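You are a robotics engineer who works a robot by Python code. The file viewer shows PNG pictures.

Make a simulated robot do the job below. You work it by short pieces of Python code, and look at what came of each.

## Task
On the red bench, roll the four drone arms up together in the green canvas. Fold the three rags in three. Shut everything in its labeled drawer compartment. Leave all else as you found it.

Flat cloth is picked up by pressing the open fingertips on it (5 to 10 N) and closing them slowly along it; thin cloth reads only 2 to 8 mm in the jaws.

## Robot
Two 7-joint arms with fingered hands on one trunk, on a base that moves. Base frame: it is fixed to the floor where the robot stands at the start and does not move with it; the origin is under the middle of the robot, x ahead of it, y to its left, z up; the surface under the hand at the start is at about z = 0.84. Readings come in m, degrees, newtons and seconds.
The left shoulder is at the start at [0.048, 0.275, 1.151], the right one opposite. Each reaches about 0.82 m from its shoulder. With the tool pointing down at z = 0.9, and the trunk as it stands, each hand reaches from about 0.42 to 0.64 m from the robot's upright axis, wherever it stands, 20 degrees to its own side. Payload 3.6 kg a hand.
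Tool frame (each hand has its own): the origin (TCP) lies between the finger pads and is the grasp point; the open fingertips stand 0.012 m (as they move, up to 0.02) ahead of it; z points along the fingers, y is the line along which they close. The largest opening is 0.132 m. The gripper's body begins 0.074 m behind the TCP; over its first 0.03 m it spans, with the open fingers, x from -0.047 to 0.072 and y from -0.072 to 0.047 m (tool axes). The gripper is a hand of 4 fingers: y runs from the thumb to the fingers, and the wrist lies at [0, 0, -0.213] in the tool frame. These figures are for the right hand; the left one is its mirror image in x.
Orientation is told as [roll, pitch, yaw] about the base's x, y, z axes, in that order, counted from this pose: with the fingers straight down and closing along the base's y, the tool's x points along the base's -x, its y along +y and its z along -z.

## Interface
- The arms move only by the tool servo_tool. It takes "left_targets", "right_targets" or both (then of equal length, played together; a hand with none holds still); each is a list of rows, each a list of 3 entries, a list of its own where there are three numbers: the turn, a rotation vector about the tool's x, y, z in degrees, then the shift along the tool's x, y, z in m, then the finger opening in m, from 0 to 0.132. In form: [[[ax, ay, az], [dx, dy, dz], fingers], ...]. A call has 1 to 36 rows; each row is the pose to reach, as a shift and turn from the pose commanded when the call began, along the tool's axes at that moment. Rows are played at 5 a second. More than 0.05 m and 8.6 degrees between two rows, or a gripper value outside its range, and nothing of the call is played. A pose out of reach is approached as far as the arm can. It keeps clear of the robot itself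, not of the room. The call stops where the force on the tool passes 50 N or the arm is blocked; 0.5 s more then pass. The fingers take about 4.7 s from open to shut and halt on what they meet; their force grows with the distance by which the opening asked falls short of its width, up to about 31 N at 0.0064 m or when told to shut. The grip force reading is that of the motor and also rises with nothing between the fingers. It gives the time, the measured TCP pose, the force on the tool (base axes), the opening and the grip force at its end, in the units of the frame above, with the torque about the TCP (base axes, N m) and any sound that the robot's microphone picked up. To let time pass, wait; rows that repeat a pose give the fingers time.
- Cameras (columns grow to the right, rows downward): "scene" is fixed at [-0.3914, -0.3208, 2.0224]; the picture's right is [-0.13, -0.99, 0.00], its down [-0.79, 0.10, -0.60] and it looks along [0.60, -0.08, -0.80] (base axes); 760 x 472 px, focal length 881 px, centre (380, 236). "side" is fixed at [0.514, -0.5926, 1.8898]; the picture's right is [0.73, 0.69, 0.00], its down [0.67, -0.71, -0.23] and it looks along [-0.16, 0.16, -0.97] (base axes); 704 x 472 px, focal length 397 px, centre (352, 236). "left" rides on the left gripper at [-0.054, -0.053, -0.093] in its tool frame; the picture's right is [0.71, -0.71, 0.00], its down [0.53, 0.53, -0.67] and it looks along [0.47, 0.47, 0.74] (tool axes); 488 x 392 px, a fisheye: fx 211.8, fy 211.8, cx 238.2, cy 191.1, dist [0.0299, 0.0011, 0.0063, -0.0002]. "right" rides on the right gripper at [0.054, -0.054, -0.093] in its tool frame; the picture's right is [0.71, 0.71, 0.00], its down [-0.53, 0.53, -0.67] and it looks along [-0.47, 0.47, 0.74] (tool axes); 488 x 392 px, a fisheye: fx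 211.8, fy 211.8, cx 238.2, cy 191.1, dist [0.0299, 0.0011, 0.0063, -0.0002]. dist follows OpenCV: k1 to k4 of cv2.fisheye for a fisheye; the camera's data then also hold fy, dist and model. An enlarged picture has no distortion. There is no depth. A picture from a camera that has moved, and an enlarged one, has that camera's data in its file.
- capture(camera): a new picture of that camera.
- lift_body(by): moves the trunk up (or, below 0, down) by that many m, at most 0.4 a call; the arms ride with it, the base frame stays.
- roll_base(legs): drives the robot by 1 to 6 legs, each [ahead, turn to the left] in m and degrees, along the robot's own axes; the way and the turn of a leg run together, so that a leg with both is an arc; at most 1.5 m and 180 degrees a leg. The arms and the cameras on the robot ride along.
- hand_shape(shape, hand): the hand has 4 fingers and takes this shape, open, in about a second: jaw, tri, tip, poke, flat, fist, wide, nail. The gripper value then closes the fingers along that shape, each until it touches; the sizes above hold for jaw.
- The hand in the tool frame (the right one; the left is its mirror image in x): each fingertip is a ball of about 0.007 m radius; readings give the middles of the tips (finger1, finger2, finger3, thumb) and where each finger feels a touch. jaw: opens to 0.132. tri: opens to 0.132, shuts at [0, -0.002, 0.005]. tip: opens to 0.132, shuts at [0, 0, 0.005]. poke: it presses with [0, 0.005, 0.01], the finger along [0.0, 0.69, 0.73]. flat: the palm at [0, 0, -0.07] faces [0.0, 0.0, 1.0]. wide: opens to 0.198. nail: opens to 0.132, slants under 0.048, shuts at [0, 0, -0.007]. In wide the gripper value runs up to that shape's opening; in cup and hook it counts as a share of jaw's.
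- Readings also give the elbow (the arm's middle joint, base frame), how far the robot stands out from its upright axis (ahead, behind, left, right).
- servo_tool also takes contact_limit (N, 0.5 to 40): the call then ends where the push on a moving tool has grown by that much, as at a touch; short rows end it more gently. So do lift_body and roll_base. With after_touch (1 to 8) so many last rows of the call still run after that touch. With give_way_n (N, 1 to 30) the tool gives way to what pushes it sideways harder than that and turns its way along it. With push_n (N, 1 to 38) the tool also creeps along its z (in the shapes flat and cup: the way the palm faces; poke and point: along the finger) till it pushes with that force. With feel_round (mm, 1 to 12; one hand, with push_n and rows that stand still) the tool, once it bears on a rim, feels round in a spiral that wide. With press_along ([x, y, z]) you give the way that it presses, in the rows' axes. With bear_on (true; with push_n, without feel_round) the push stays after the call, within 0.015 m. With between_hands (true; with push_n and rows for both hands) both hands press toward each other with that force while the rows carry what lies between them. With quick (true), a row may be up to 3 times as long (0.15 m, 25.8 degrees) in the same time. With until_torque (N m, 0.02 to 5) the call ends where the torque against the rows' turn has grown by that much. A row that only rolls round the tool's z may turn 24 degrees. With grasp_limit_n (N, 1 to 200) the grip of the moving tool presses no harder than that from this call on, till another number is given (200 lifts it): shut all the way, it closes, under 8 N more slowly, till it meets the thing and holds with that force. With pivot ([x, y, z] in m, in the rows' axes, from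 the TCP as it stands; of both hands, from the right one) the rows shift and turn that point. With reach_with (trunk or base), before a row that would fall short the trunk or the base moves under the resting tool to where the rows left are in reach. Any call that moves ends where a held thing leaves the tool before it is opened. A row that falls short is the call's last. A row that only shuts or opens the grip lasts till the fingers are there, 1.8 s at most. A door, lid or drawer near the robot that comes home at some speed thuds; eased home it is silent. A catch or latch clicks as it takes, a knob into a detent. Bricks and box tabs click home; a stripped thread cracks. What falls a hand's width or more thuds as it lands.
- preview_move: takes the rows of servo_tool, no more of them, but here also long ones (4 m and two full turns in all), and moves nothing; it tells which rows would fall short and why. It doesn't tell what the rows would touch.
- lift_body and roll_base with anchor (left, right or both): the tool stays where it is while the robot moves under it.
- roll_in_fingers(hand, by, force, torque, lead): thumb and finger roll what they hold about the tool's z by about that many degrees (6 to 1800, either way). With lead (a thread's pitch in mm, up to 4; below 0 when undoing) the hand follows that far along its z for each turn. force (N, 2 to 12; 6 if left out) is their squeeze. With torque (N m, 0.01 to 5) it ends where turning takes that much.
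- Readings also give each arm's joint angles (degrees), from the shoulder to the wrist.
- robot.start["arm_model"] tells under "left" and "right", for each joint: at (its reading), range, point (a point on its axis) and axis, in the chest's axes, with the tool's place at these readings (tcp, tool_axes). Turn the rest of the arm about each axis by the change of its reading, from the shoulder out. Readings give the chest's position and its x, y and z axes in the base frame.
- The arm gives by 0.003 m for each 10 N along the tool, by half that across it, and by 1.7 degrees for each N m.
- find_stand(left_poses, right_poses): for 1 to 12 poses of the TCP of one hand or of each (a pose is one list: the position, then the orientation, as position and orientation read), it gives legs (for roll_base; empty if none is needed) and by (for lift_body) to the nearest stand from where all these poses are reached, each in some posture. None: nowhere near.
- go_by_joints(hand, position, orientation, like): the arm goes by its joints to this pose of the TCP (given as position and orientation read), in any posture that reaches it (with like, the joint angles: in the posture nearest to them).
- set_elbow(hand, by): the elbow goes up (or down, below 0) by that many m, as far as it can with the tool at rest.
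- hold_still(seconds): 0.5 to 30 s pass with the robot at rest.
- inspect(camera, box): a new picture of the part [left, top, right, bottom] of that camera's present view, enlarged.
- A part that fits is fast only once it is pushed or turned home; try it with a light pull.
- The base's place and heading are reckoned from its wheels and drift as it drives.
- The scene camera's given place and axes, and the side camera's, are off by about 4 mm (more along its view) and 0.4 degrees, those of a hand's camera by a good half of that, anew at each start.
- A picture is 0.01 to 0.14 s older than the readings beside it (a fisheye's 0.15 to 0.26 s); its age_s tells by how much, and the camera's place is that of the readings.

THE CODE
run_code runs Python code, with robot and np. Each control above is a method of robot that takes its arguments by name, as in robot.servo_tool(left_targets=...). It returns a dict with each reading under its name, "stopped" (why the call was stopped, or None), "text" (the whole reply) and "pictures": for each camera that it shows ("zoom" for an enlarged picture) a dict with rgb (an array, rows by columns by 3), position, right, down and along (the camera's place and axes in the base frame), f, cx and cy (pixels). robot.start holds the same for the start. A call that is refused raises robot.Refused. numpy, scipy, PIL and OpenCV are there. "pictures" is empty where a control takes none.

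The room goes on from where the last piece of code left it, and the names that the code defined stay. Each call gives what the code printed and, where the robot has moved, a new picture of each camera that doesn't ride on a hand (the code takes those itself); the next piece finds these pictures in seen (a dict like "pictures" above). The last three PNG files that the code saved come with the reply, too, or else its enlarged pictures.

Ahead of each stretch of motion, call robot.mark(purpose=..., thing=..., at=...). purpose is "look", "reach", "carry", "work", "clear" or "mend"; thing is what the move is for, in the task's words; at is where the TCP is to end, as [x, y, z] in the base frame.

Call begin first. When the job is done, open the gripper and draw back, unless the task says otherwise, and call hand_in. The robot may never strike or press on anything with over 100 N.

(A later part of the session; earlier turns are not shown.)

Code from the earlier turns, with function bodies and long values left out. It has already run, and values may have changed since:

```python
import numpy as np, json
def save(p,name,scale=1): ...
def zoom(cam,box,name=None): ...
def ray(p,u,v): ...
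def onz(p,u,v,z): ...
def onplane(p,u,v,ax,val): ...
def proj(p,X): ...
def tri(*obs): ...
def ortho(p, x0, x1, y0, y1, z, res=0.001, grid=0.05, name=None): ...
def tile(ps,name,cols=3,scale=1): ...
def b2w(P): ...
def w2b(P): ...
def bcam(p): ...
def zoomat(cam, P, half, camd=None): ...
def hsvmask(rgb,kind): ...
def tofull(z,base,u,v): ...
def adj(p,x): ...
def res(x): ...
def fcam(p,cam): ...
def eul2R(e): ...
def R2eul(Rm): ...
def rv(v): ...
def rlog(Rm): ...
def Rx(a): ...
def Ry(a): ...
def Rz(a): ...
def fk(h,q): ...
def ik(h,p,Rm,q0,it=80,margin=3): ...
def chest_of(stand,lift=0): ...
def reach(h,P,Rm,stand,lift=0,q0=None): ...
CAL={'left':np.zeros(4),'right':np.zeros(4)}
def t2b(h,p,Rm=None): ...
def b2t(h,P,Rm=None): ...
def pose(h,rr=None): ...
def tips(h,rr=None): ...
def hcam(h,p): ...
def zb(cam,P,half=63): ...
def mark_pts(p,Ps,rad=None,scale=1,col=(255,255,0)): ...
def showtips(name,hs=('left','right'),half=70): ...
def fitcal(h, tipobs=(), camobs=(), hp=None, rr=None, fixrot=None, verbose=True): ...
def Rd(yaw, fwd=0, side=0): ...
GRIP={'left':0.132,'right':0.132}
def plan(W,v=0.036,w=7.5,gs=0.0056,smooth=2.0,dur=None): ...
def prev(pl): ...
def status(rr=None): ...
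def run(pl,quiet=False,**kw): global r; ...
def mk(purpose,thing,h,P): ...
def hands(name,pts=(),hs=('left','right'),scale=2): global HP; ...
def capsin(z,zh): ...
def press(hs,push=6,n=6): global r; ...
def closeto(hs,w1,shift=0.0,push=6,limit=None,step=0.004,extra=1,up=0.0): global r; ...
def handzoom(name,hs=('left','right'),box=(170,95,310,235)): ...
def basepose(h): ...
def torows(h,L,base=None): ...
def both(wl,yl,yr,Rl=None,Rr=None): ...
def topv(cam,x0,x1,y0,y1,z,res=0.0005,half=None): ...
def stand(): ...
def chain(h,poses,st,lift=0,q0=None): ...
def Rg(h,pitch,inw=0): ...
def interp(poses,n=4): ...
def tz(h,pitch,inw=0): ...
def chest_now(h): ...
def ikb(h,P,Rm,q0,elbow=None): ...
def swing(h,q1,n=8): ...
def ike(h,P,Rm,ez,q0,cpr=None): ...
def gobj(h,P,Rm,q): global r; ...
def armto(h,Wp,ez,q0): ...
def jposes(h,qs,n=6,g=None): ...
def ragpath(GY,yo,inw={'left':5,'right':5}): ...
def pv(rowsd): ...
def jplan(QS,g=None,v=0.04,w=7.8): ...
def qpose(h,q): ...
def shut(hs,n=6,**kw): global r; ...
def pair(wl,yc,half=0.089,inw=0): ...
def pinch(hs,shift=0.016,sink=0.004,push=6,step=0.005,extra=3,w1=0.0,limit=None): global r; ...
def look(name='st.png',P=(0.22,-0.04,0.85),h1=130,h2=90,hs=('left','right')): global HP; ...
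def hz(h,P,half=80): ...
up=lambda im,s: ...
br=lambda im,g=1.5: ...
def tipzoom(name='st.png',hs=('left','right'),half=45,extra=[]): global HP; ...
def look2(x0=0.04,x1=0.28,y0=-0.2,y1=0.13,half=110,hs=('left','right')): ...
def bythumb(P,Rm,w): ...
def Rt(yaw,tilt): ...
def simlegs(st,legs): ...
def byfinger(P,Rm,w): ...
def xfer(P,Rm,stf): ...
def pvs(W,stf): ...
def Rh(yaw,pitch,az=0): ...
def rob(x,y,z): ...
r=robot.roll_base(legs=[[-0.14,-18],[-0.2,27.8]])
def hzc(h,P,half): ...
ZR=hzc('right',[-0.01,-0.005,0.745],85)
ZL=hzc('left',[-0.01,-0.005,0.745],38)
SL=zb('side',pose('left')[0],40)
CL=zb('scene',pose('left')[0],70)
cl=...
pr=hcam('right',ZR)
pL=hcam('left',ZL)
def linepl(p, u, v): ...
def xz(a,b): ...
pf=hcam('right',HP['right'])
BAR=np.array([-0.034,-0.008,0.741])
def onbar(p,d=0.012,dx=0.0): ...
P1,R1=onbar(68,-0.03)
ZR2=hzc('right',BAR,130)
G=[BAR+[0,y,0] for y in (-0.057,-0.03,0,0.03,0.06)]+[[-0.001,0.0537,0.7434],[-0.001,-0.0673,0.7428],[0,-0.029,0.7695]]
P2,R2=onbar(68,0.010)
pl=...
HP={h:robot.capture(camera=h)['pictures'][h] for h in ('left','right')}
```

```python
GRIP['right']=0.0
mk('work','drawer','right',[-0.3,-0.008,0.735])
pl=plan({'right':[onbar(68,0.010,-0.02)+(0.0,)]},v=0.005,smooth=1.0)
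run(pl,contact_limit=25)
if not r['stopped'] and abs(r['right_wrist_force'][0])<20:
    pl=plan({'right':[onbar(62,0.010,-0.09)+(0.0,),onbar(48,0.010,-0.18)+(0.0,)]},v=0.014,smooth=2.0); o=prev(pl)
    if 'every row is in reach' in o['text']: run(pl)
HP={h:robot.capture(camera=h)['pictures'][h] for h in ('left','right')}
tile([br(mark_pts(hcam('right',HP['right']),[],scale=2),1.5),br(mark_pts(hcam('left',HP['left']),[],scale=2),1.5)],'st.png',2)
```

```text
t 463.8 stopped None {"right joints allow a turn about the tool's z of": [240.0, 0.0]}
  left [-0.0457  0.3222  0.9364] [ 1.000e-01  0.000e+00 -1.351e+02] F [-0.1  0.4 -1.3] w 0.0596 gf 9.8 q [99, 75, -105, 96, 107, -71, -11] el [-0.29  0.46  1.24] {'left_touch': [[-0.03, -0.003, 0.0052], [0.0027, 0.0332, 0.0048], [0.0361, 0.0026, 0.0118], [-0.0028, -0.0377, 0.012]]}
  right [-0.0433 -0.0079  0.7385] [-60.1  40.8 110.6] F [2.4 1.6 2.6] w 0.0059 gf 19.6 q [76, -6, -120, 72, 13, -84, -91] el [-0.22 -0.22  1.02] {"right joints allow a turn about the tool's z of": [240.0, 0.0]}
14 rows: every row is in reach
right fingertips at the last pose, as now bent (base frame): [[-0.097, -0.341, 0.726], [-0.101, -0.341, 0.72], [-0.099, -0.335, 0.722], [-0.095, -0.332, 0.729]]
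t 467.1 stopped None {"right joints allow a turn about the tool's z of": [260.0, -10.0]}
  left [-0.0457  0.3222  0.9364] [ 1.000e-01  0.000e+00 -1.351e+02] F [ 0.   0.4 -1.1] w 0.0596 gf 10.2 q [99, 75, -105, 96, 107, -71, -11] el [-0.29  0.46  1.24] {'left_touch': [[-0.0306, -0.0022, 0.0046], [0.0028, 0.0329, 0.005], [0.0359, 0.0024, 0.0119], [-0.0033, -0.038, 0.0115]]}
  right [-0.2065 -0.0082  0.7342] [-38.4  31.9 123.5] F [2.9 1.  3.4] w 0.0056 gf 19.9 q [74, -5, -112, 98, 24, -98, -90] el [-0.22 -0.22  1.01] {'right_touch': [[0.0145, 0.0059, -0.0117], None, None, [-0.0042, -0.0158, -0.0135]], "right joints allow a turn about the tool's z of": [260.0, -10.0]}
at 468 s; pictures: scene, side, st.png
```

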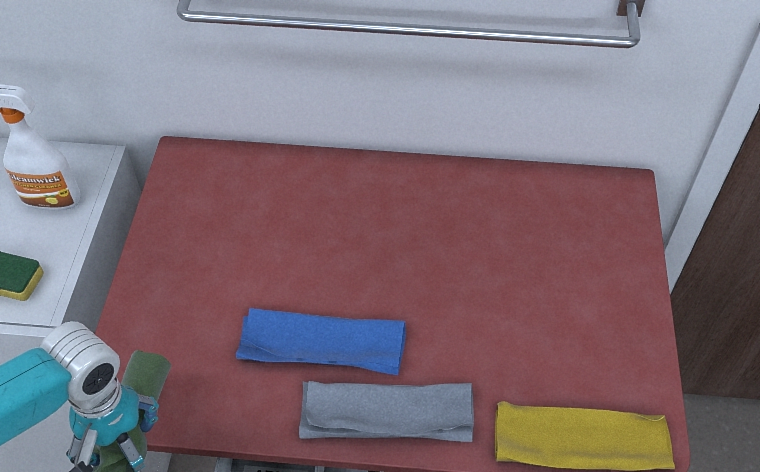

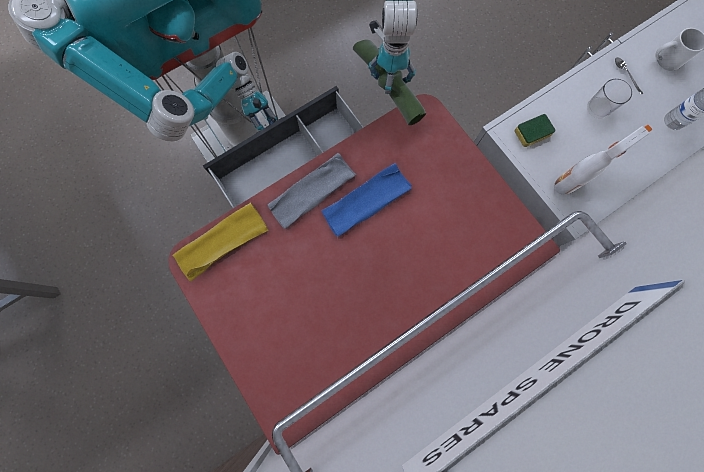

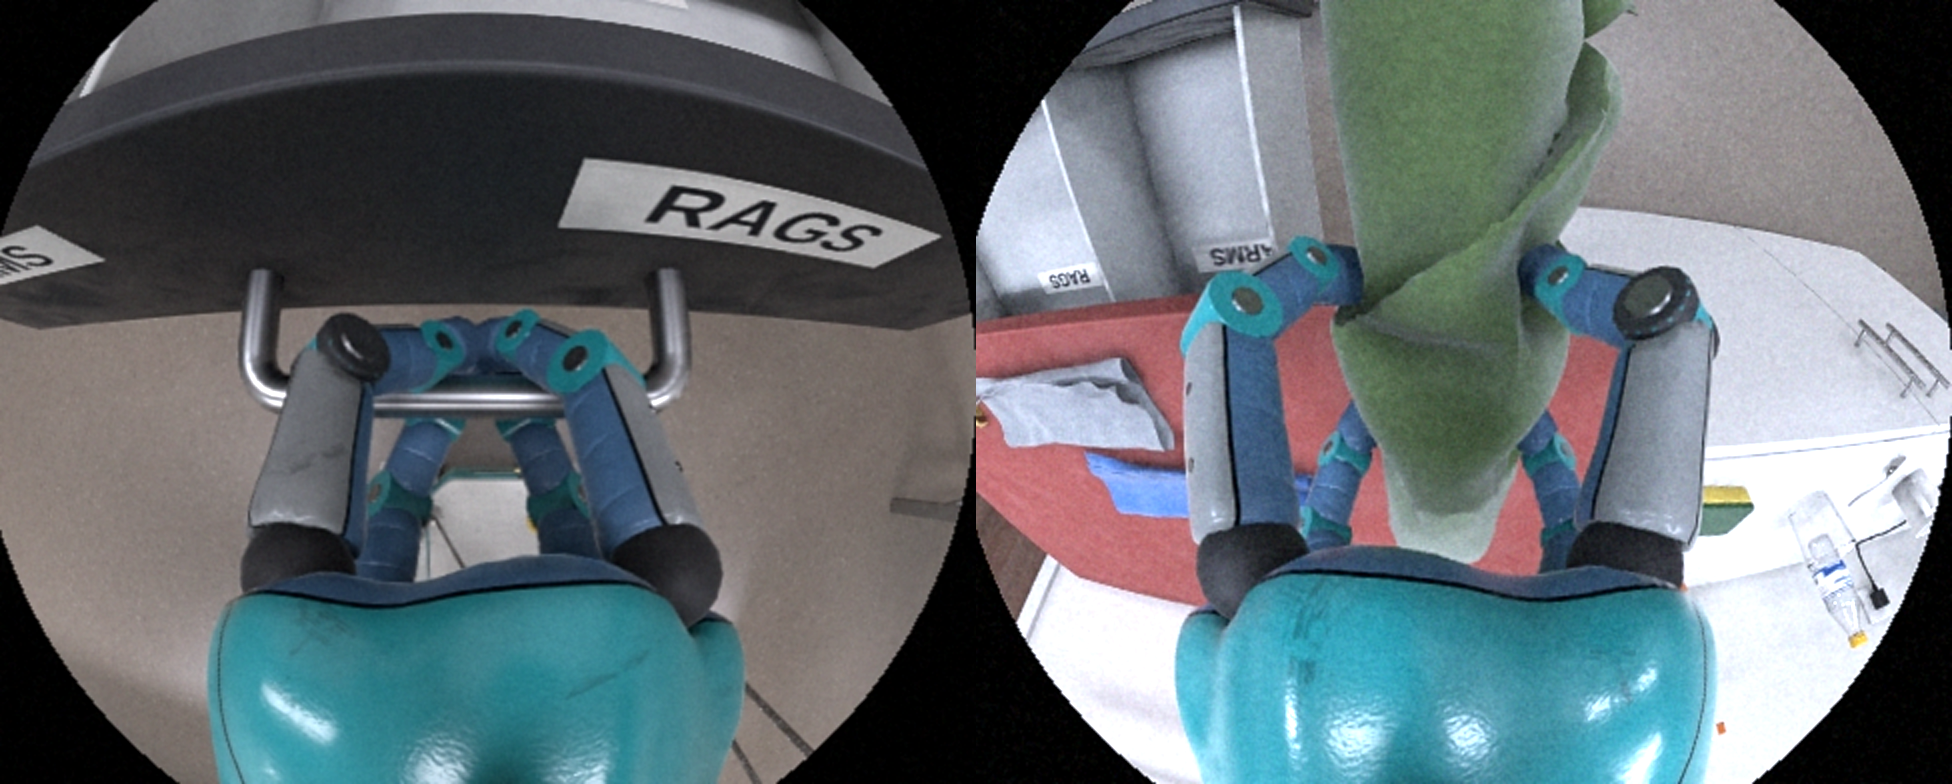

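```python
for dx,p in ((-0.24,42),(-0.27,38),(-0.30,36)):
    print(dx,p,end=''); pv({'right':[onbar(p,0.010,dx)]})
ZL=hzc('left',[-0.08,0.1,0.74],95); SD=zb('side',[-0.09,0,0.76],95)
tile([br(mark_pts(hcam('left',ZL),[],scale=1.6),1.3),br(mark_pts(SD,[],scale=1.6),1.5)],'st.png',2)
```

```text
-0.24 42    every row is in reach
-0.27 38    every row is in reach
-0.3 36    right hand would fall short: row 1 (row 1: the arm would meet the robot's body; short by 0.01 m and 1.0 degrees; no clear posture reaches the last pose from here; it does with the base -0.1 m ahead and 0.0 to the left; it does with the tool turned by [7.0, 29.0, 0.0] degrees about the base axes; with reach_with the robot looks for a place from which the rows are in reach)
at 468 s; pictures: scene, side
```

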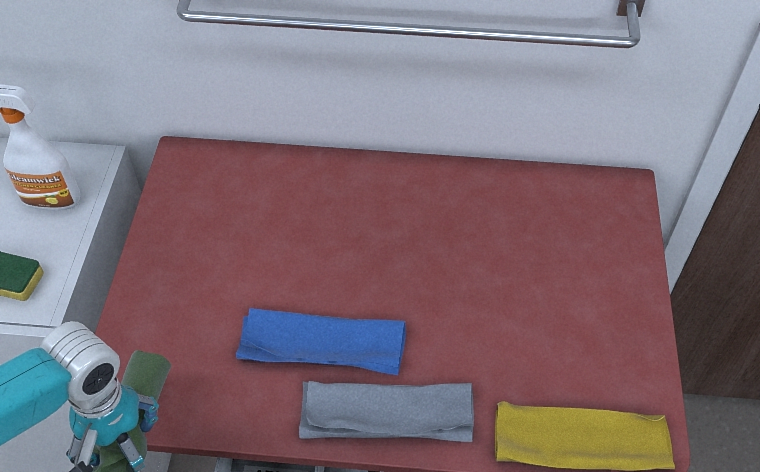

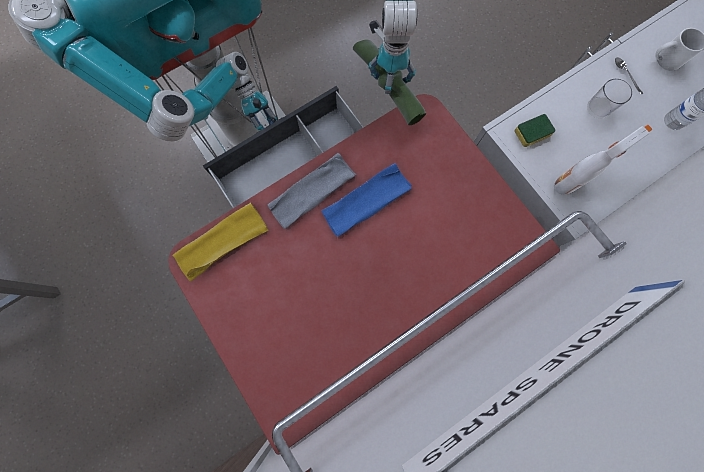

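View /workdir/runs/start0/st.png

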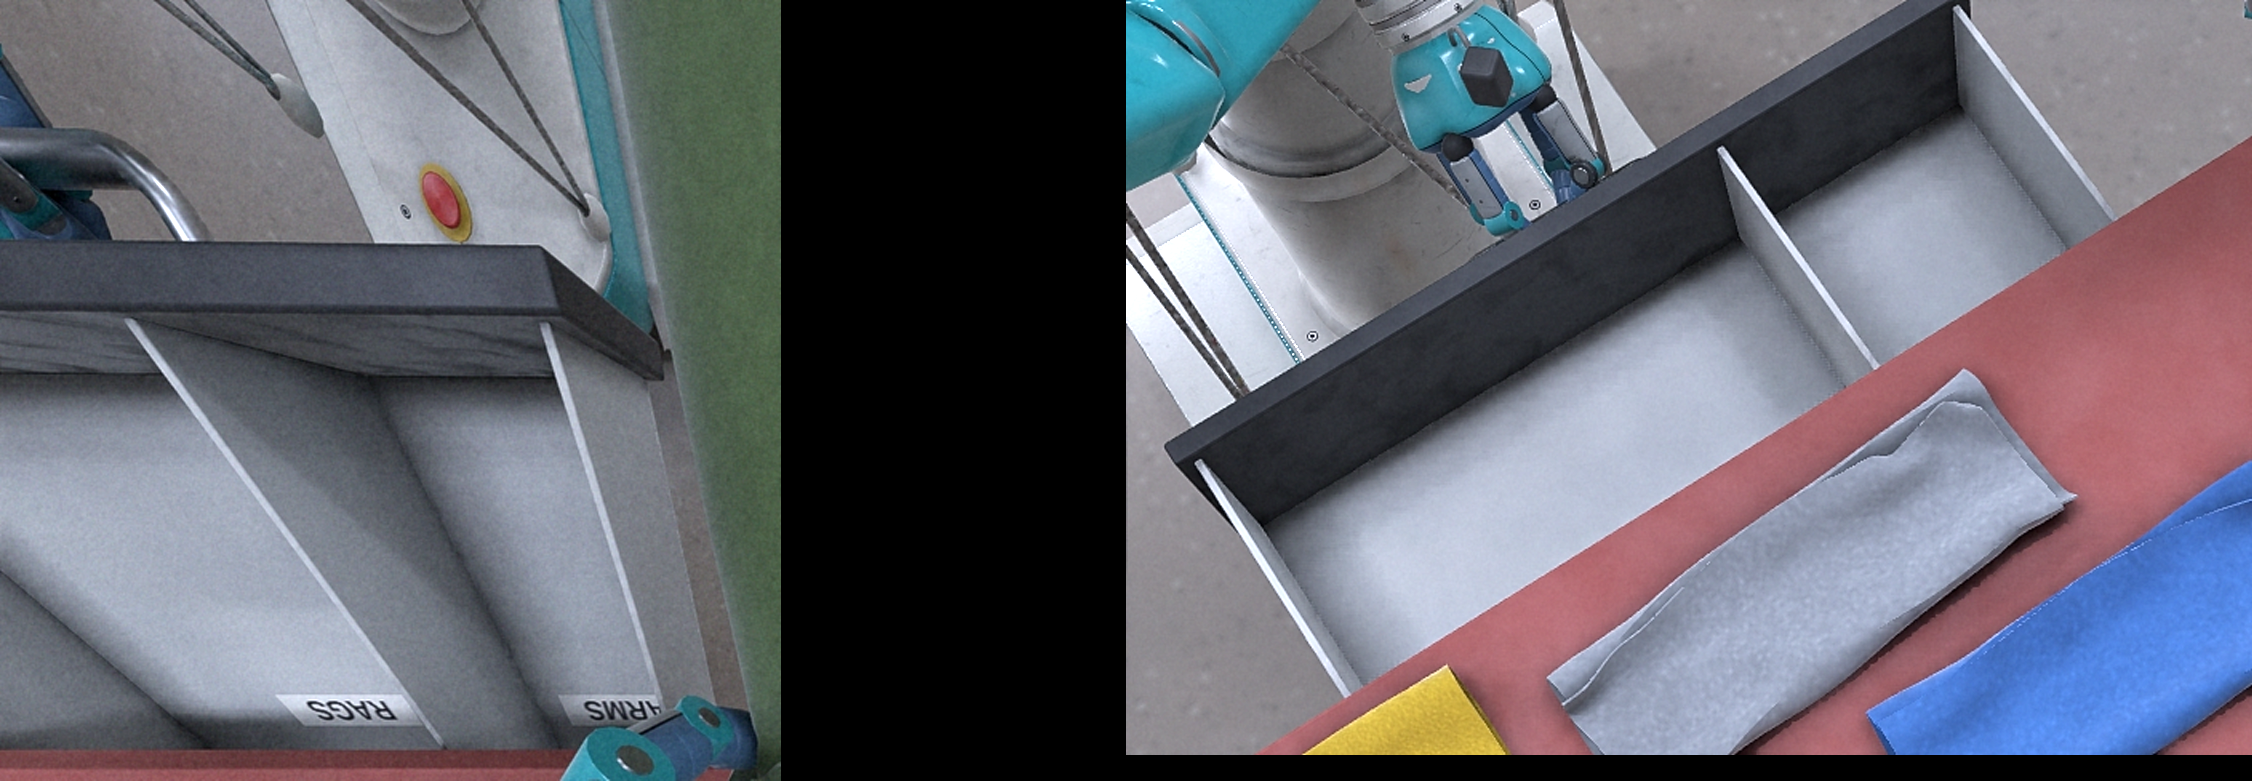

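```python
pL=hcam('left',ZL); s=1.6
d1=tri((pL,130/s,321/s),(SD,(1722-1126)/s,150/s)); d2=tri((pL,545/s,324/s),(SD,(1958-1126)/s,8/s)); print('divider top',d1,'\nleft wall top',d2)
Xf=(d1[0][0]+d2[0][0])/2
for nm,u,v in (('right wall top',1199,461),('div floor',1738,237),('left floor',1961,106),('right floor',1262,526),('front top inner',1170,455)): print(nm,onplane(SD,(u-1126)/s,v/s,0,Xf).round(4))
print('floor from left cam',onplane(pL,372/s,375/s,0,Xf).round(4))
for u,v in ((276,695),(401,695),(305,725),(559,695)): print('label',onplane(pL,u/s,v/s,2,0.715).round(3))
pl=plan({'right':[onbar(42,0.010,-0.235)+(0.0,),onbar(38,0.010,-0.265)+(0.0,)]},v=0.005,smooth=1.0); o=prev(pl)
if 'every row is in reach' in o['text']: run(pl,contact_limit=10)
```

```text
divider top (array([-0.16535467,  0.07445496,  0.80596844]), [7.669169647760397e-05, 7.669169647767275e-05]) 
left wall top (array([-0.16476347,  0.21874454,  0.8070363 ]), [0.0007298133676628938, 0.0007298133676628899])
right wall top [-0.1651 -0.2297  0.8061]
div floor [-0.1651  0.0706  0.7192]
left floor [-0.1651  0.216   0.7164]
right floor [-0.1651 -0.2279  0.7161]
front top inner [-0.1651 -0.2382  0.8248]
floor from left cam [-0.1651  0.0823  0.7206]
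label [ 0.001 -0.134  0.715]
label [ 0.001 -0.033  0.715]
label [ 0.026 -0.135  0.715]
label [0.001 0.094 0.715]
19 rows: every row is in reach
right fingertips at the last pose, as now bent (base frame): [[-0.181, -0.322, 0.724], [-0.186, -0.321, 0.718], [-0.184, -0.315, 0.72], [-0.179, -0.314, 0.727]]
t 472.0 stopped None {"right joints allow a turn about the tool's z of": [230.0, 0.0]}
  left [-0.0456  0.3222  0.9362] [ 1.000e-01  0.000e+00 -1.351e+02] F [-0.1  0.3 -1.2] w 0.0596 gf 10.1 q [99, 75, -105, 96, 107, -70, -10] el [-0.29  0.45  1.24] {'left_touch': [[-0.0313, -0.0025, 0.0049], [0.0027, 0.0334, 0.0054], [0.0357, 0.0029, 0.0124], [-0.0031, -0.0379, 0.0124]]}
  right [-0.293  -0.0091  0.7325] [-28.7  25.9 128.5] F [2.6 1.  1.8] w 0.0056 gf 19.8 q [68, -8, -109, 106, 28, -104, -89] el [-0.24 -0.22  0.99] {'right_touch': [None, None, None, [-0.0037, -0.0146, -0.0135]], "right joints allow a turn about the tool's z of": [230.0, 0.0]}
at 472 s; pictures: scene, side
```

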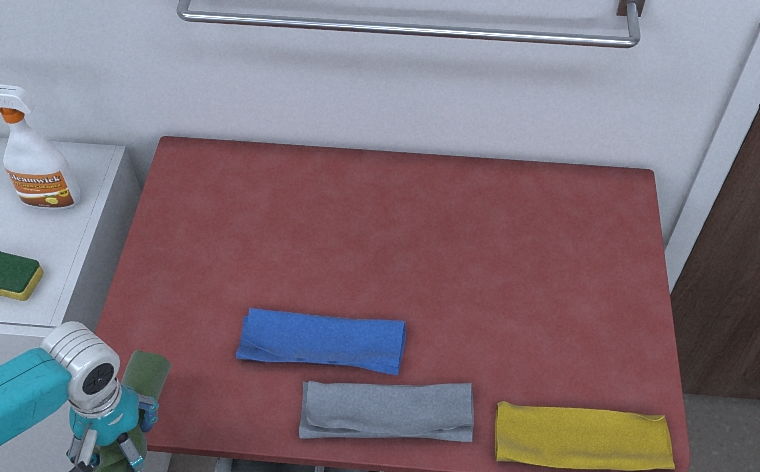

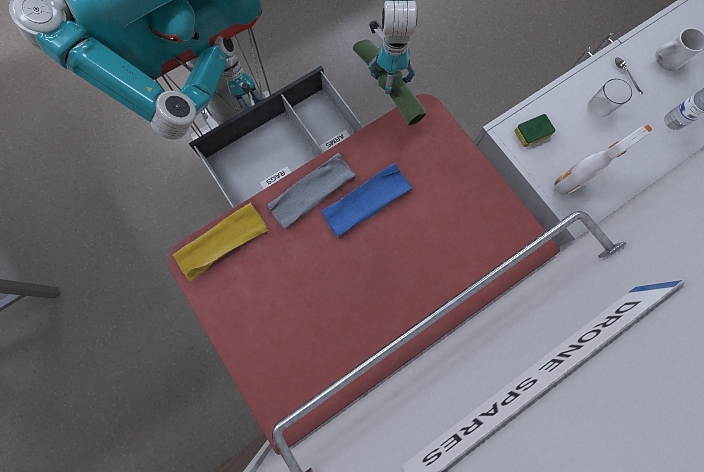

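```python
r=robot.roll_base(legs=[[-0.06,0]],contact_limit=12); status(); print(stand())
HP={h:robot.capture(camera=h)['pictures'][h] for h in ('left','right')}
SD=zb('side',[-0.15,0,0.76],110)
tile([br(mark_pts(SD,[],scale=1.3),1.5),br(mark_pts(hcam('left',HP['left']),[],scale=2),1.3)],'st.png',2)
```

```text
t 476.4 stopped None {}
  left [-0.1035  0.3222  0.9366] [ 1.000e-01  0.000e+00 -1.352e+02] F [ 0.1  0.  -1.4] w 0.0596 gf 10.0 q [99, 75, -105, 96, 107, -70, -10] el [-0.35  0.46  1.24] {'left_touch': [[-0.0313, -0.0028, 0.0048], [0.0023, 0.0328, 0.0046], [0.0356, 0.0025, 0.012], [-0.0033, -0.0379, 0.0118]]}
  right [-0.3518 -0.0086  0.7322] [-28.7  25.9 128.5] F [2.6 0.7 2.3] w 0.0056 gf 20.0 q [68, -8, -109, 106, 28, -104, -89] el [-0.3  -0.22  0.99] {'right_touch': [None, None, None, [-0.0039, -0.0142, -0.013]]}
(np.float64(-0.589), np.float64(-0.051), np.float64(-0.3))
at 479 s; pictures: scene, side, st.png
```

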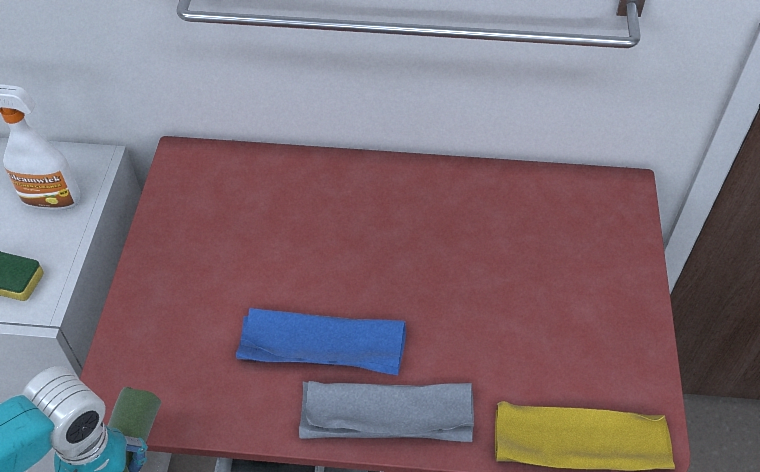

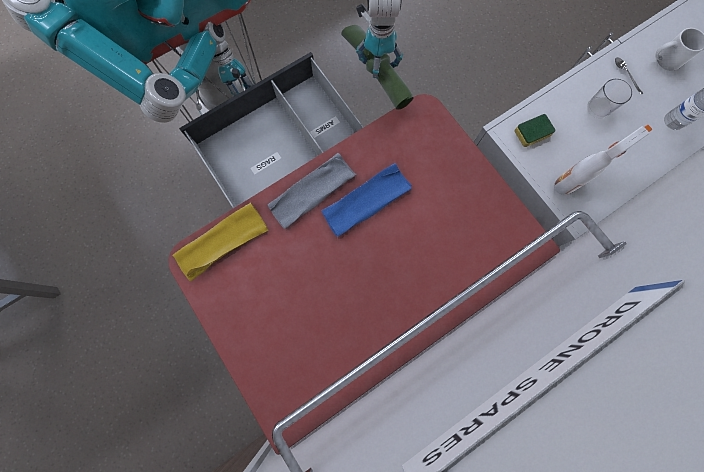

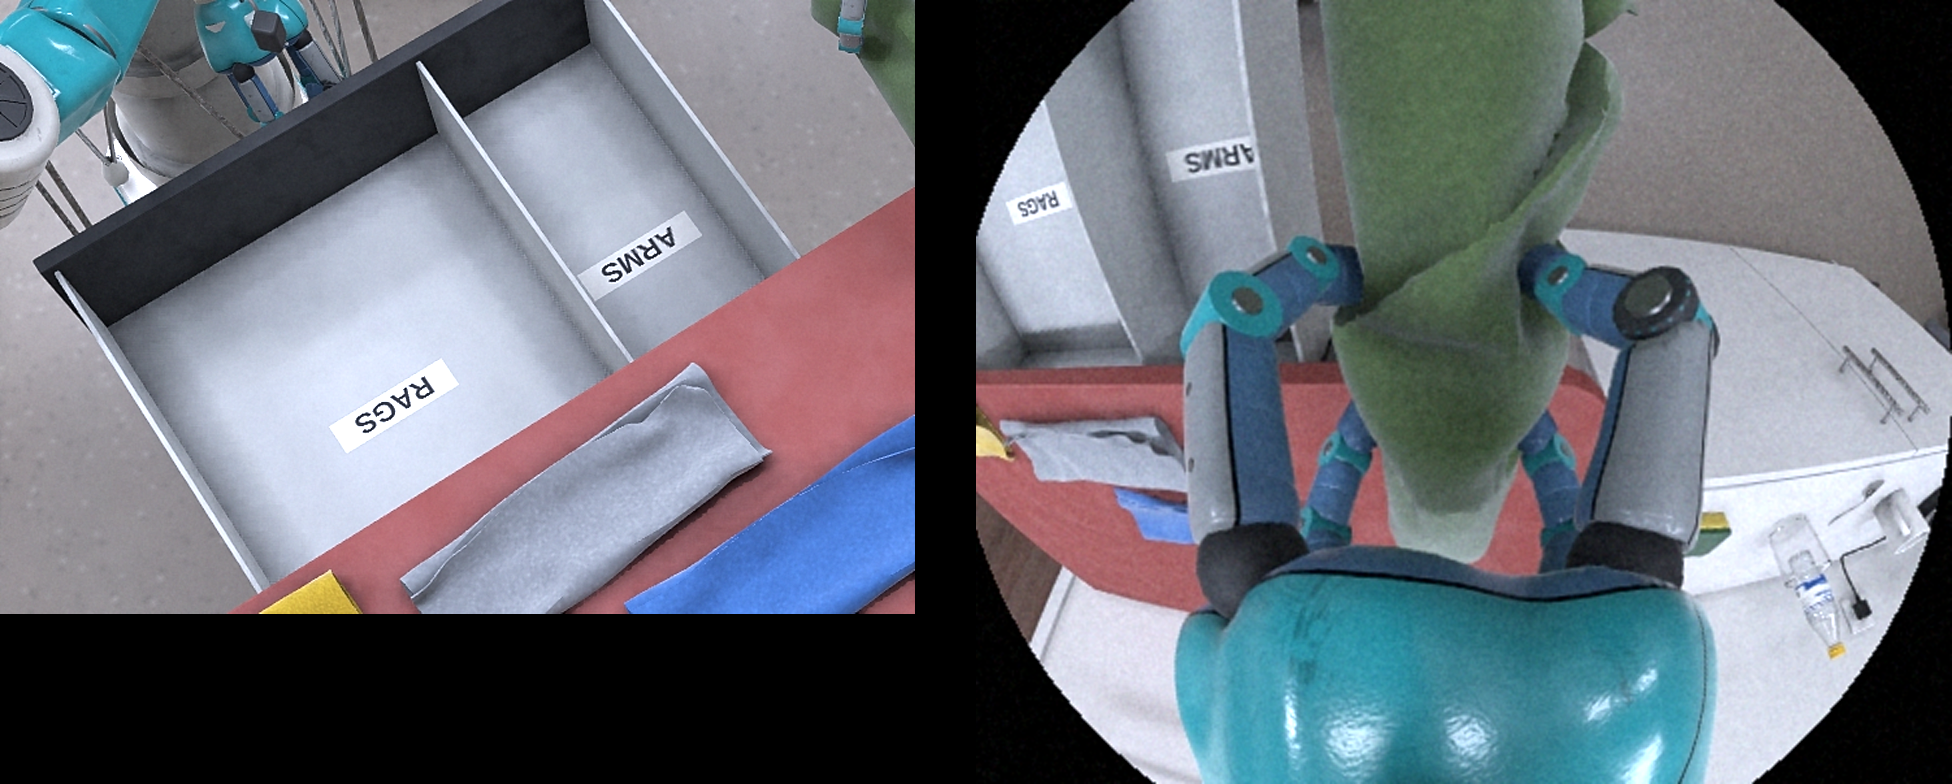

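```python
pl=plan({'left':[([-0.150,0.23,0.925],Rd(225)),([-0.153,0.140,0.875],Rd(225))]},v=0.02); o=prev(pl)
mk('carry','canvas roll with the drone arms','left',[-0.153,0.148,0.74])
if 'every row is in reach' in o['text']: run(pl)
HP={h:robot.capture(camera=h)['pictures'][h] for h in ('left','right')}
SD=zb('side',[-0.15,0.14,0.82],62)
G=[[x,y,0.806] for x in (-0.309,-0.2,-0.1) for y in (0.0745,0.219)]
tile([br(mark_pts(SD,list(tips('left'))+G,scale=1.4),1.6),br(mark_pts(hcam('left',HP['left']),G,scale=2),1.3)],'st.png',2)
```

```text
13 rows: every row is in reach
left fingertips at the last pose, as now bent (base frame): [[-0.039, -0.227, 0.874], [0.009, -0.239, 0.874], [0.022, -0.189, 0.874], [-0.028, -0.178, 0.874]]
t 484.4 stopped None {"left joints allow a turn about the tool's z of": [190.0, -150.0]}
  left [-0.1529  0.1396  0.8748] [-2.00e-01 -1.00e-01 -1.35e+02] F [ 0.  -0.1 -1. ] w 0.0596 gf 9.6 q [99, 54, -105, 108, 99, -62, 24] el [-0.27  0.37  1.22] {'left_touch': [[-0.0309, -0.0035, 0.0045], [0.003, 0.0327, 0.0051], [0.0358, 0.0025, 0.0125], [-0.0032, -0.0383, 0.0117]], "left joints allow a turn about the tool's z of": [190.0, -150.0]}
  right [-0.352  -0.0086  0.7321] [-28.7  25.9 128.6] F [-0.6 -0.  -0.1] w 0.007 gf 3.0 q [68, -8, -109, 106, 28, -104, -89] el [-0.3  -0.22  0.99] {}
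at 487 s; pictures: scene, side, st.png
```

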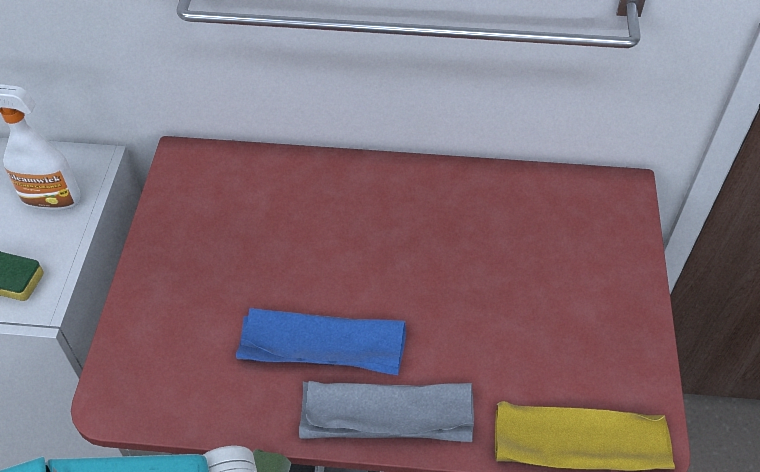

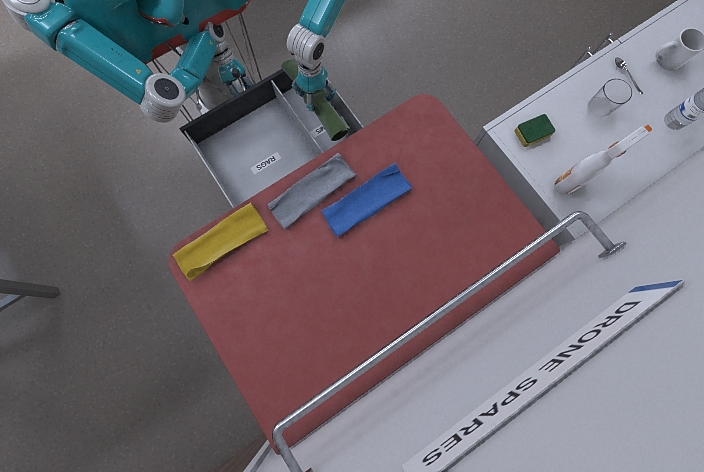

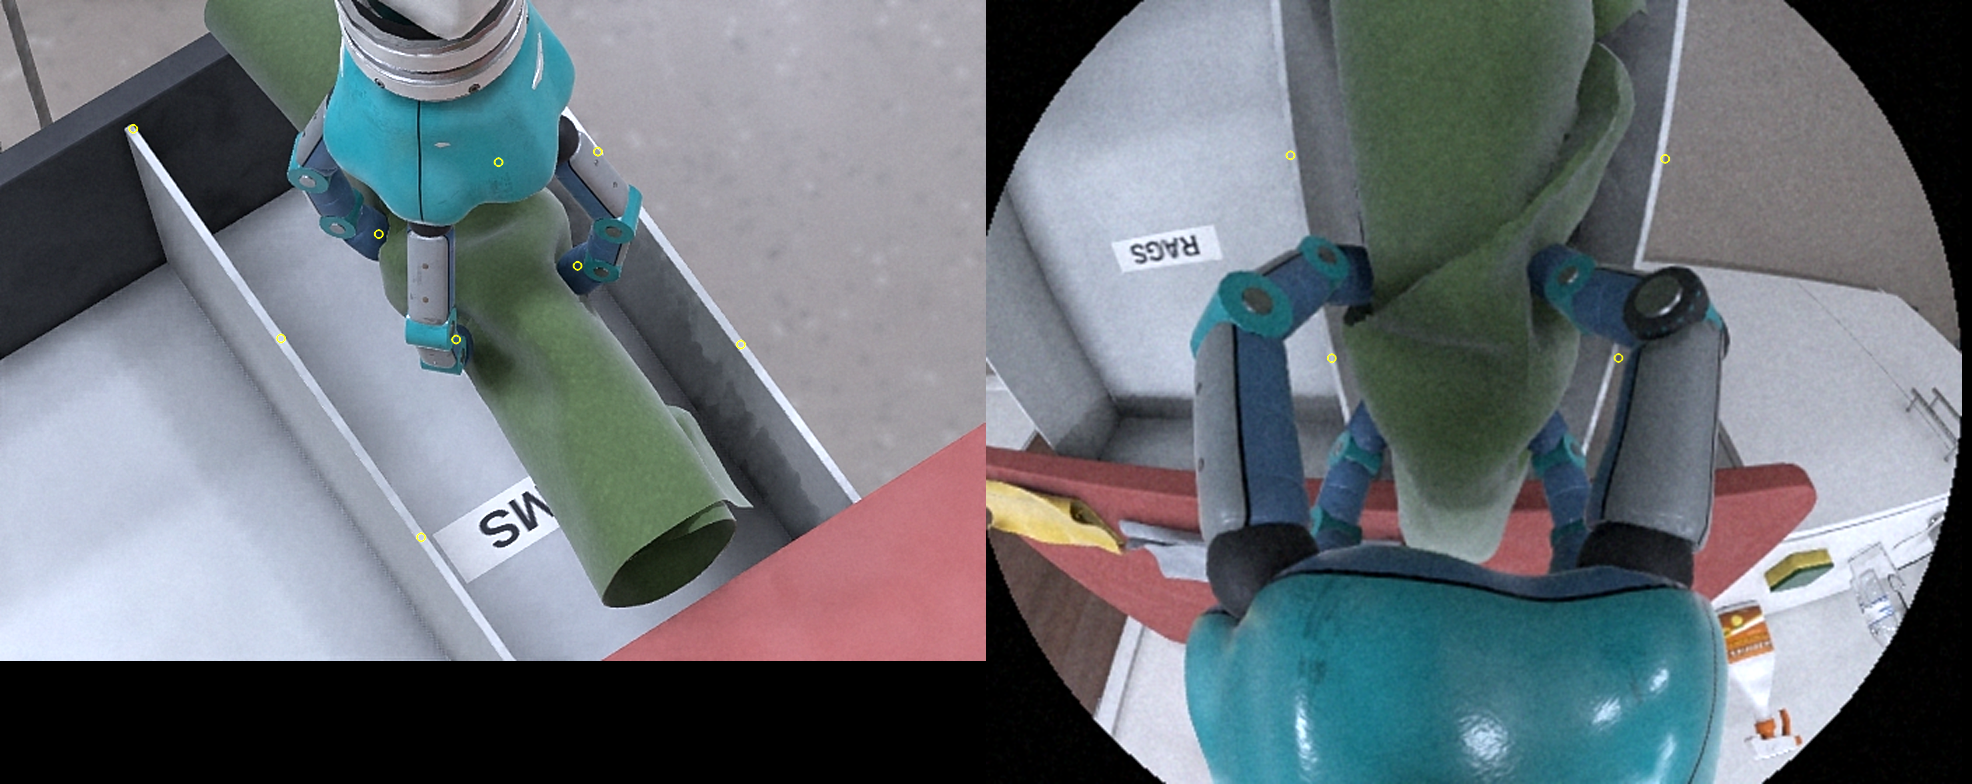

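```python
for nm,u,v,z in (('far end left',605,600,0.868),('far end right',735,520,0.868),('far top',660,535,0.888),('far bottom',685,588,0.845),('near',207,22,0.868),('tail far',753,506,0.83)): print(nm,onplane(SD,u/1.4,v/1.4,2,z).round(3))
print('bench edge',onplane(SD,700/1.4,600/1.4,2,0.842).round(3),'front inner top',onplane(SD,130/1.4,112/1.4,2,0.815).round(3))
E=zb('side',[-0.02,0.14,0.868],16); N=zb('side',[-0.29,0.14,0.868],22)
tile([br(mark_pts(E,[]),3.5),br(mark_pts(N,[[-0.299,0.14,0.868]]),2)],'st.png',2)
```

```text
far end left [-0.012  0.103  0.868]
far end right [-0.012  0.159  0.868]
far top [-0.013  0.128  0.888]
far bottom [-0.01   0.135  0.845]
near [-0.289  0.108  0.868]
tail far [-0.03   0.178  0.83 ]
bench edge [-0.005  0.138  0.842] front inner top [-0.31   0.075  0.815]
at 491 s; pictures: st.png
```

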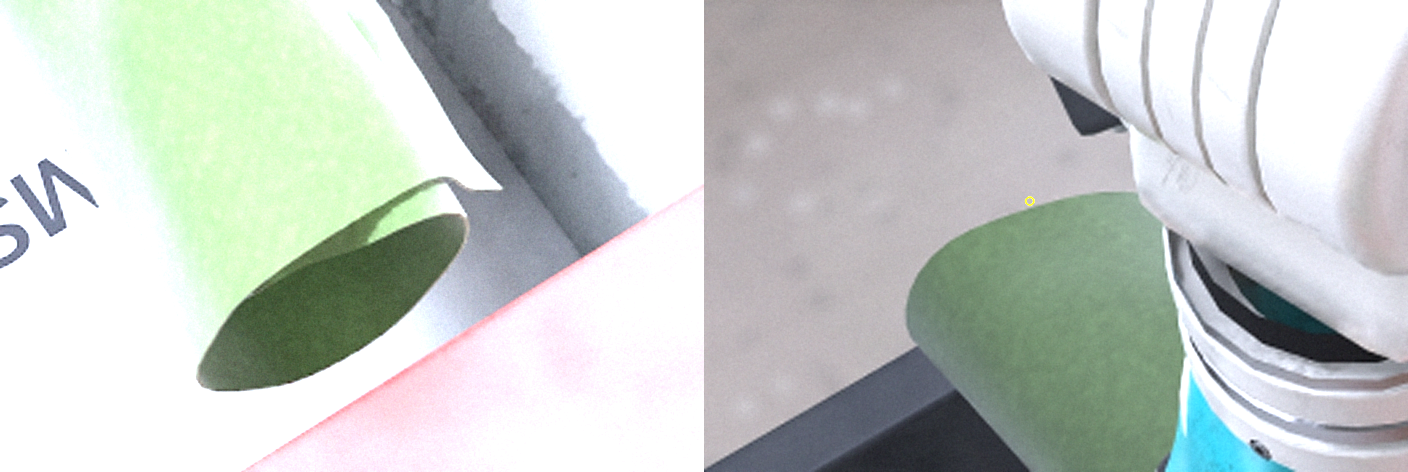

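View /workdir/runs/start0/st.png

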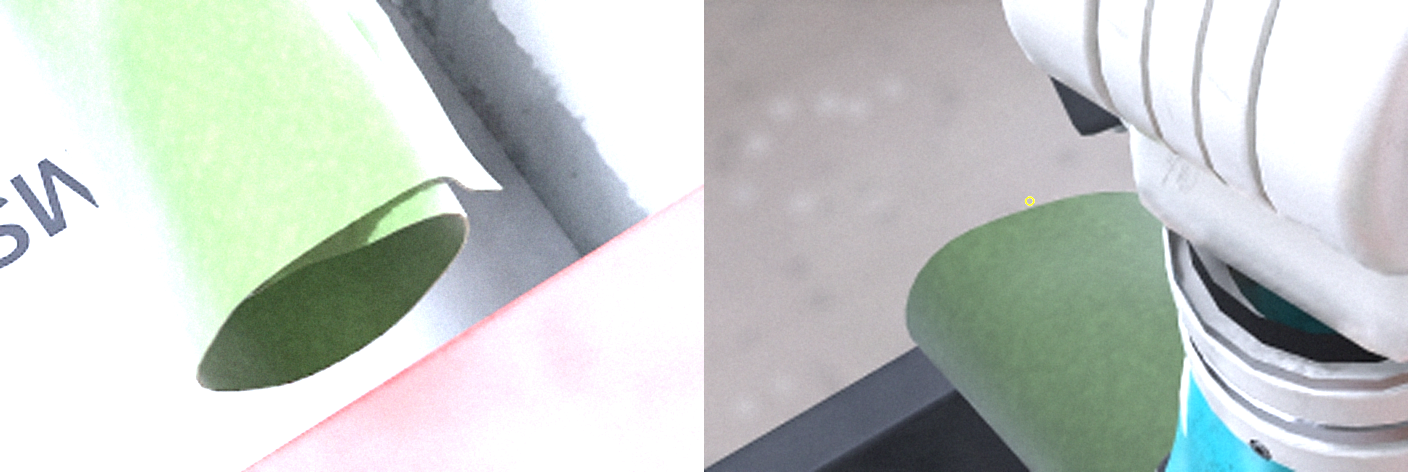

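```python
x=-0.159
pl=plan({'left':[([x,0.135,0.858],Rd(225,0,-3)),([x,0.124,0.80],Rd(225,0,-16)),([x,0.118,0.775],Rd(225,0,-24))]},v=[0.008,0.014,0.01],w=5); o=prev(pl)
if 'every row is in reach' in o['text']:
    run(pl)
    if abs(r['left_wrist_force'][2]+1.3)<2 and not r['stopped']:
        pl=plan({'left':[([x,0.131,0.751],Rd(225,0,-22)),([x,0.136,0.738],Rd(225,0,-17))]},v=0.005,smooth=1); run(pl,contact_limit=3)
HP={h:robot.capture(camera=h)['pictures'][h] for h in ('left',)}
SD=zb('side',[-0.15,0.14,0.76],62)
tile([br(mark_pts(SD,list(tips('left')),scale=1.4),1.8),br(mark_pts(hcam('left',HP['left']),[],scale=2),1.3)],'st.png',2)
```

```text
12 rows: every row is in reach
left fingertips at the last pose, as now bent (base frame): [[-0.05, -0.247, 0.784], [-0.001, -0.259, 0.785], [0.011, -0.213, 0.764], [-0.04, -0.202, 0.764]]
t 498.4 stopped None {"left joints allow a turn about the tool's z of": [180.0, -210.0]}
  left [-0.1589  0.118   0.7748] [  18.   -16.5 -137.7] F [ 0.3  0.8 -1.1] w 0.0596 gf 9.8 q [79, 57, -102, 104, 98, -36, 9] el [-0.29  0.41  1.13] {'left_touch': [[-0.0309, -0.0028, 0.0052], [0.0028, 0.0332, 0.0053], [0.0359, 0.0028, 0.0119], [-0.0034, -0.0376, 0.0124]], "left joints allow a turn about the tool's z of": [180.0, -210.0]}
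  right [-0.3519 -0.0085  0.7322] [-28.7  25.9 128.6] F [0.2 0.2 0. ] w 0.0048 gf 9.9 q [68, -8, -109, 106, 28, -104, -89] el [-0.3  -0.22  0.99] {'right_touch': [None, None, None, [-0.0049, -0.0144, -0.0127]]}
t 499.7 stopped stopped in row 3 (right hand): the held thing left the tool; the commanded pose is now the measured one {"left joints allow a turn about the tool's z of": [180.0, -210.0], 'stopped in row 3 (right hand)': 'the held thing left the tool; the commanded pose is now the measured one'}
  left [-0.1585  0.1217  0.7687] [  17.1  -16.3 -137.5] F [ 0.2  0.7 -0.9] w 0.0596 gf 10.1 q [78, 56, -102, 103, 98, -36, 9] el [-0.29  0.41  1.13] {'left_touch': [[-0.031, -0.0032, 0.0051], [0.0028, 0.0331, 0.0049], [0.0356, 0.0022, 0.0121], [-0.0033, -0.0378, 0.0115]], "left joints allow a turn about the tool's z of": [180.0, -210.0]}
  right [-0.3516 -0.0084  0.732 ] [-28.7  25.9 128.5] F [1.3 0.4 0.1] w 0.0041 gf 20.7 q [68, -8, -109, 106, 28, -104, -89] el [-0.3  -0.22  0.99] {'right_touch': [None, None, None, [-0.0044, -0.0134, -0.0131]]}
  ! left off target by 0.0339
at 500 s; pictures: scene, side, st.png
```

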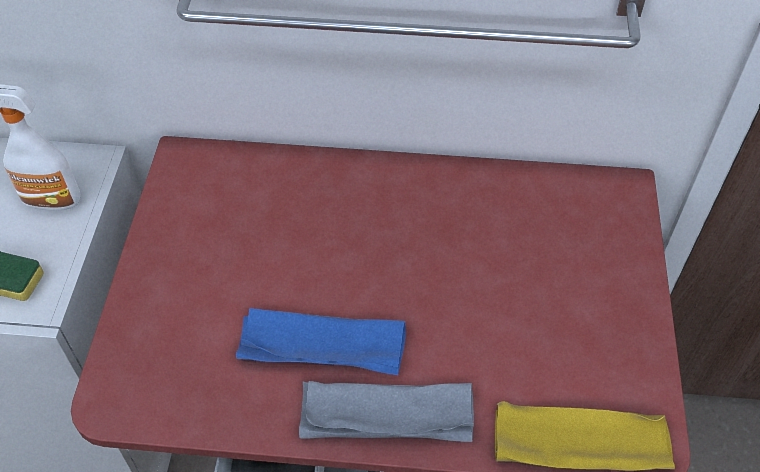

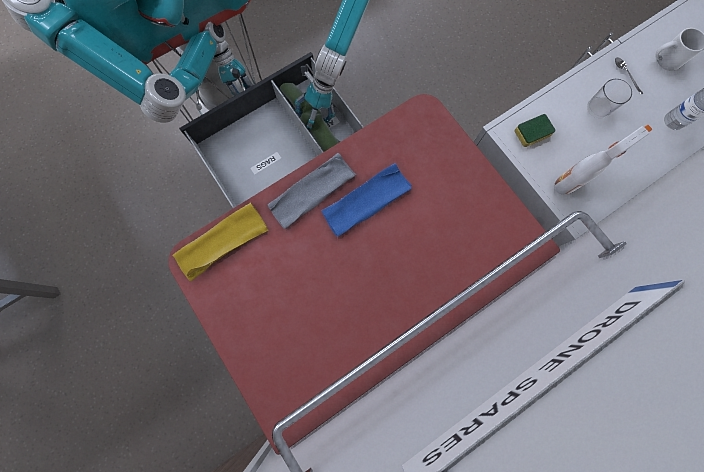

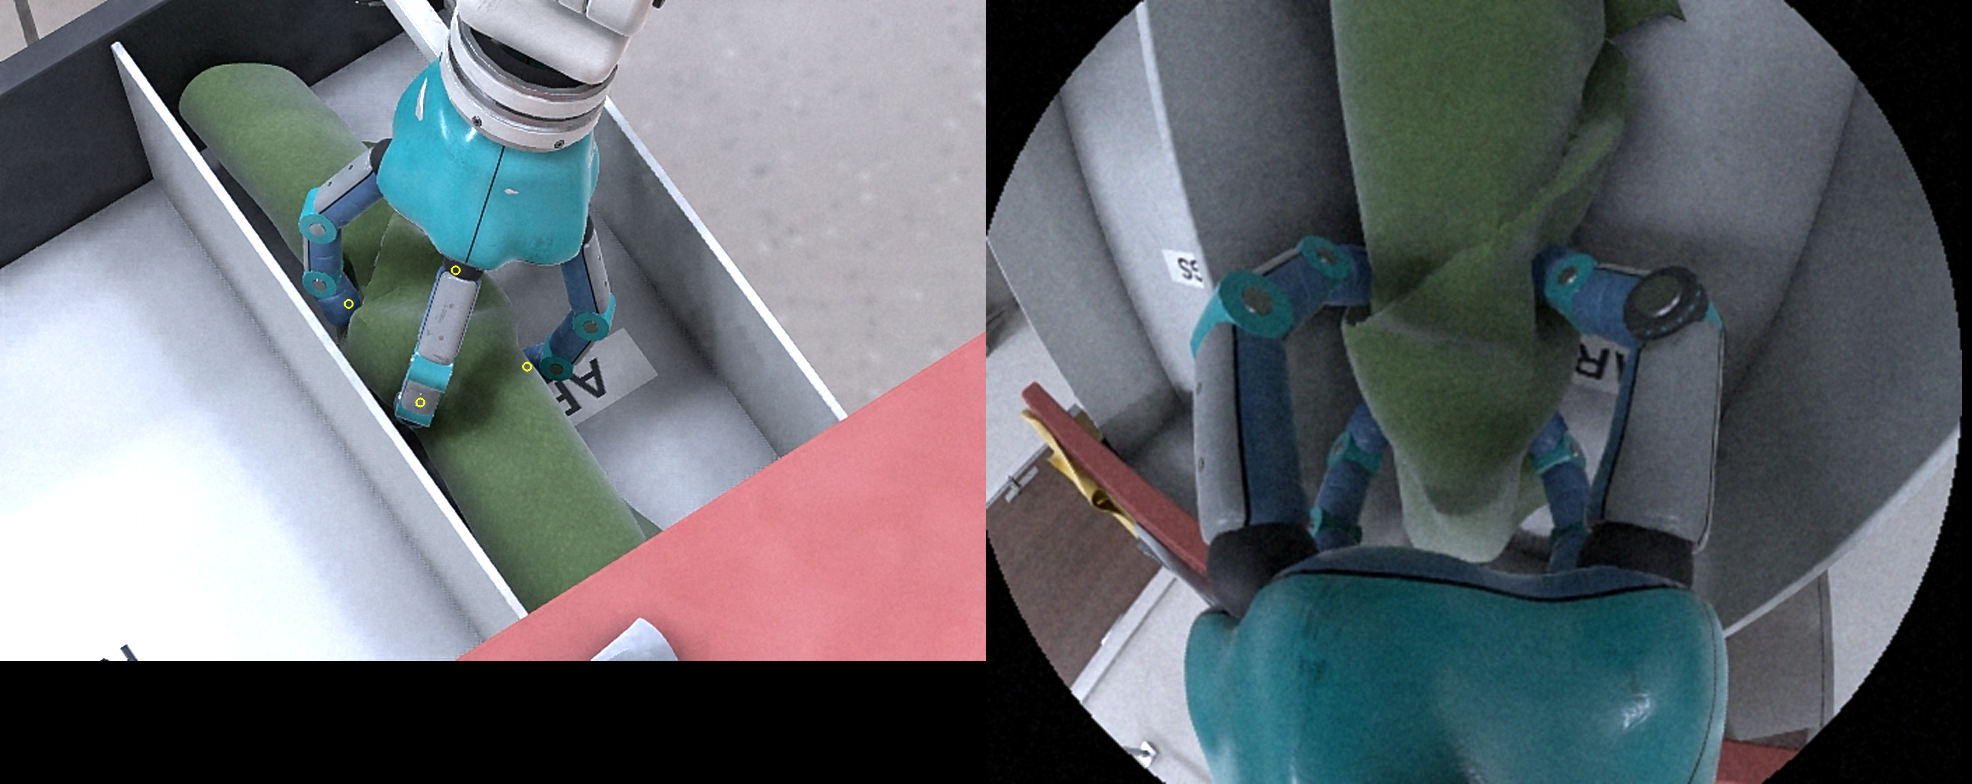

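```python
Pr_,Rr_=pose('right')
pl=plan({'left':[([x,0.134,0.762],Rd(225,0,-20)),([x,0.146,0.750],Rd(225,0,-12))],'right':[(None,None,0.012),(None,None,0.018)]},v=0.006,smooth=1); run(pl)
pl=plan({'left':[([x,0.149,0.734],Rd(225,0,-9))]},v=0.003,smooth=1); run(pl,contact_limit=2.5)
HP={h:robot.capture(camera=h)['pictures'][h] for h in ('left',)}
SD=zb('side',[-0.15,0.14,0.76],62)
tile([br(mark_pts(SD,list(tips('left')),scale=1.4),1.8),br(mark_pts(hcam('left',HP['left']),[],scale=2),1.8)],'st.png',2)
```

```text
t 501.7 stopped None {"left joints allow a turn about the tool's z of": [190.0, -150.0], "right joints allow a turn about the tool's z of": [230.0, 0.0]}
  left [-0.1586  0.1461  0.75  ] [   8.4   -8.6 -135.5] F [ 0.   0.  -0.7] w 0.0596 gf 9.6 q [82, 53, -107, 102, 90, -43, 18] el [-0.27  0.39  1.13] {'left_touch': [[-0.0309, -0.0029, 0.0058], [0.0034, 0.0333, 0.005], [0.0365, 0.0027, 0.0121], [-0.0037, -0.0384, 0.0114]], "left joints allow a turn about the tool's z of": [190.0, -150.0]}
  right [-0.352  -0.0085  0.732 ] [-28.7  25.9 128.6] F [-0.8  0.2 -0.3] w 0.0178 gf 0.1 q [68, -8, -109, 106, 28, -104, -89] el [-0.3  -0.22  0.99] {"right joints allow a turn about the tool's z of": [230.0, 0.0]}
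t 503.4 stopped stopped in row 4 (left hand): the force on the tool changed by as much as was asked; the commanded pose now lies on the row's line, as far along as the tool got {"left joints allow a turn about the tool's z of": [190.0, -150.0], 'stopped in row 4 (left hand)': "the force on the tool changed by as much as was asked; the commanded pose now lies on the row's line, as far along as the tool got"}
  left [-0.1598  0.1466  0.745 ] [   7.6   -7.6 -135.4] F [-0.2  0.4 -0.4] w 0.0596 gf 9.6 q [82, 52, -108, 101, 89, -43, 20] el [-0.27  0.39  1.13] {'left_touch': [[-0.0314, -0.0035, 0.0049], [0.0033, 0.0324, 0.005], [0.0363, 0.003, 0.011], [-0.0032, -0.0385, 0.0123]], "left joints allow a turn about the tool's z of": [190.0, -150.0]}
  right [-0.3521 -0.0085  0.732 ] [-28.7  25.9 128.6] F [-0.5 -0.  -0.4] w 0.0178 gf 0.1 q [68, -8, -109, 106, 28, -104, -89] el [-0.3  -0.22  0.99] {}
  ! left off target by 0.0113
at 505 s; pictures: scene, side, st.png
```

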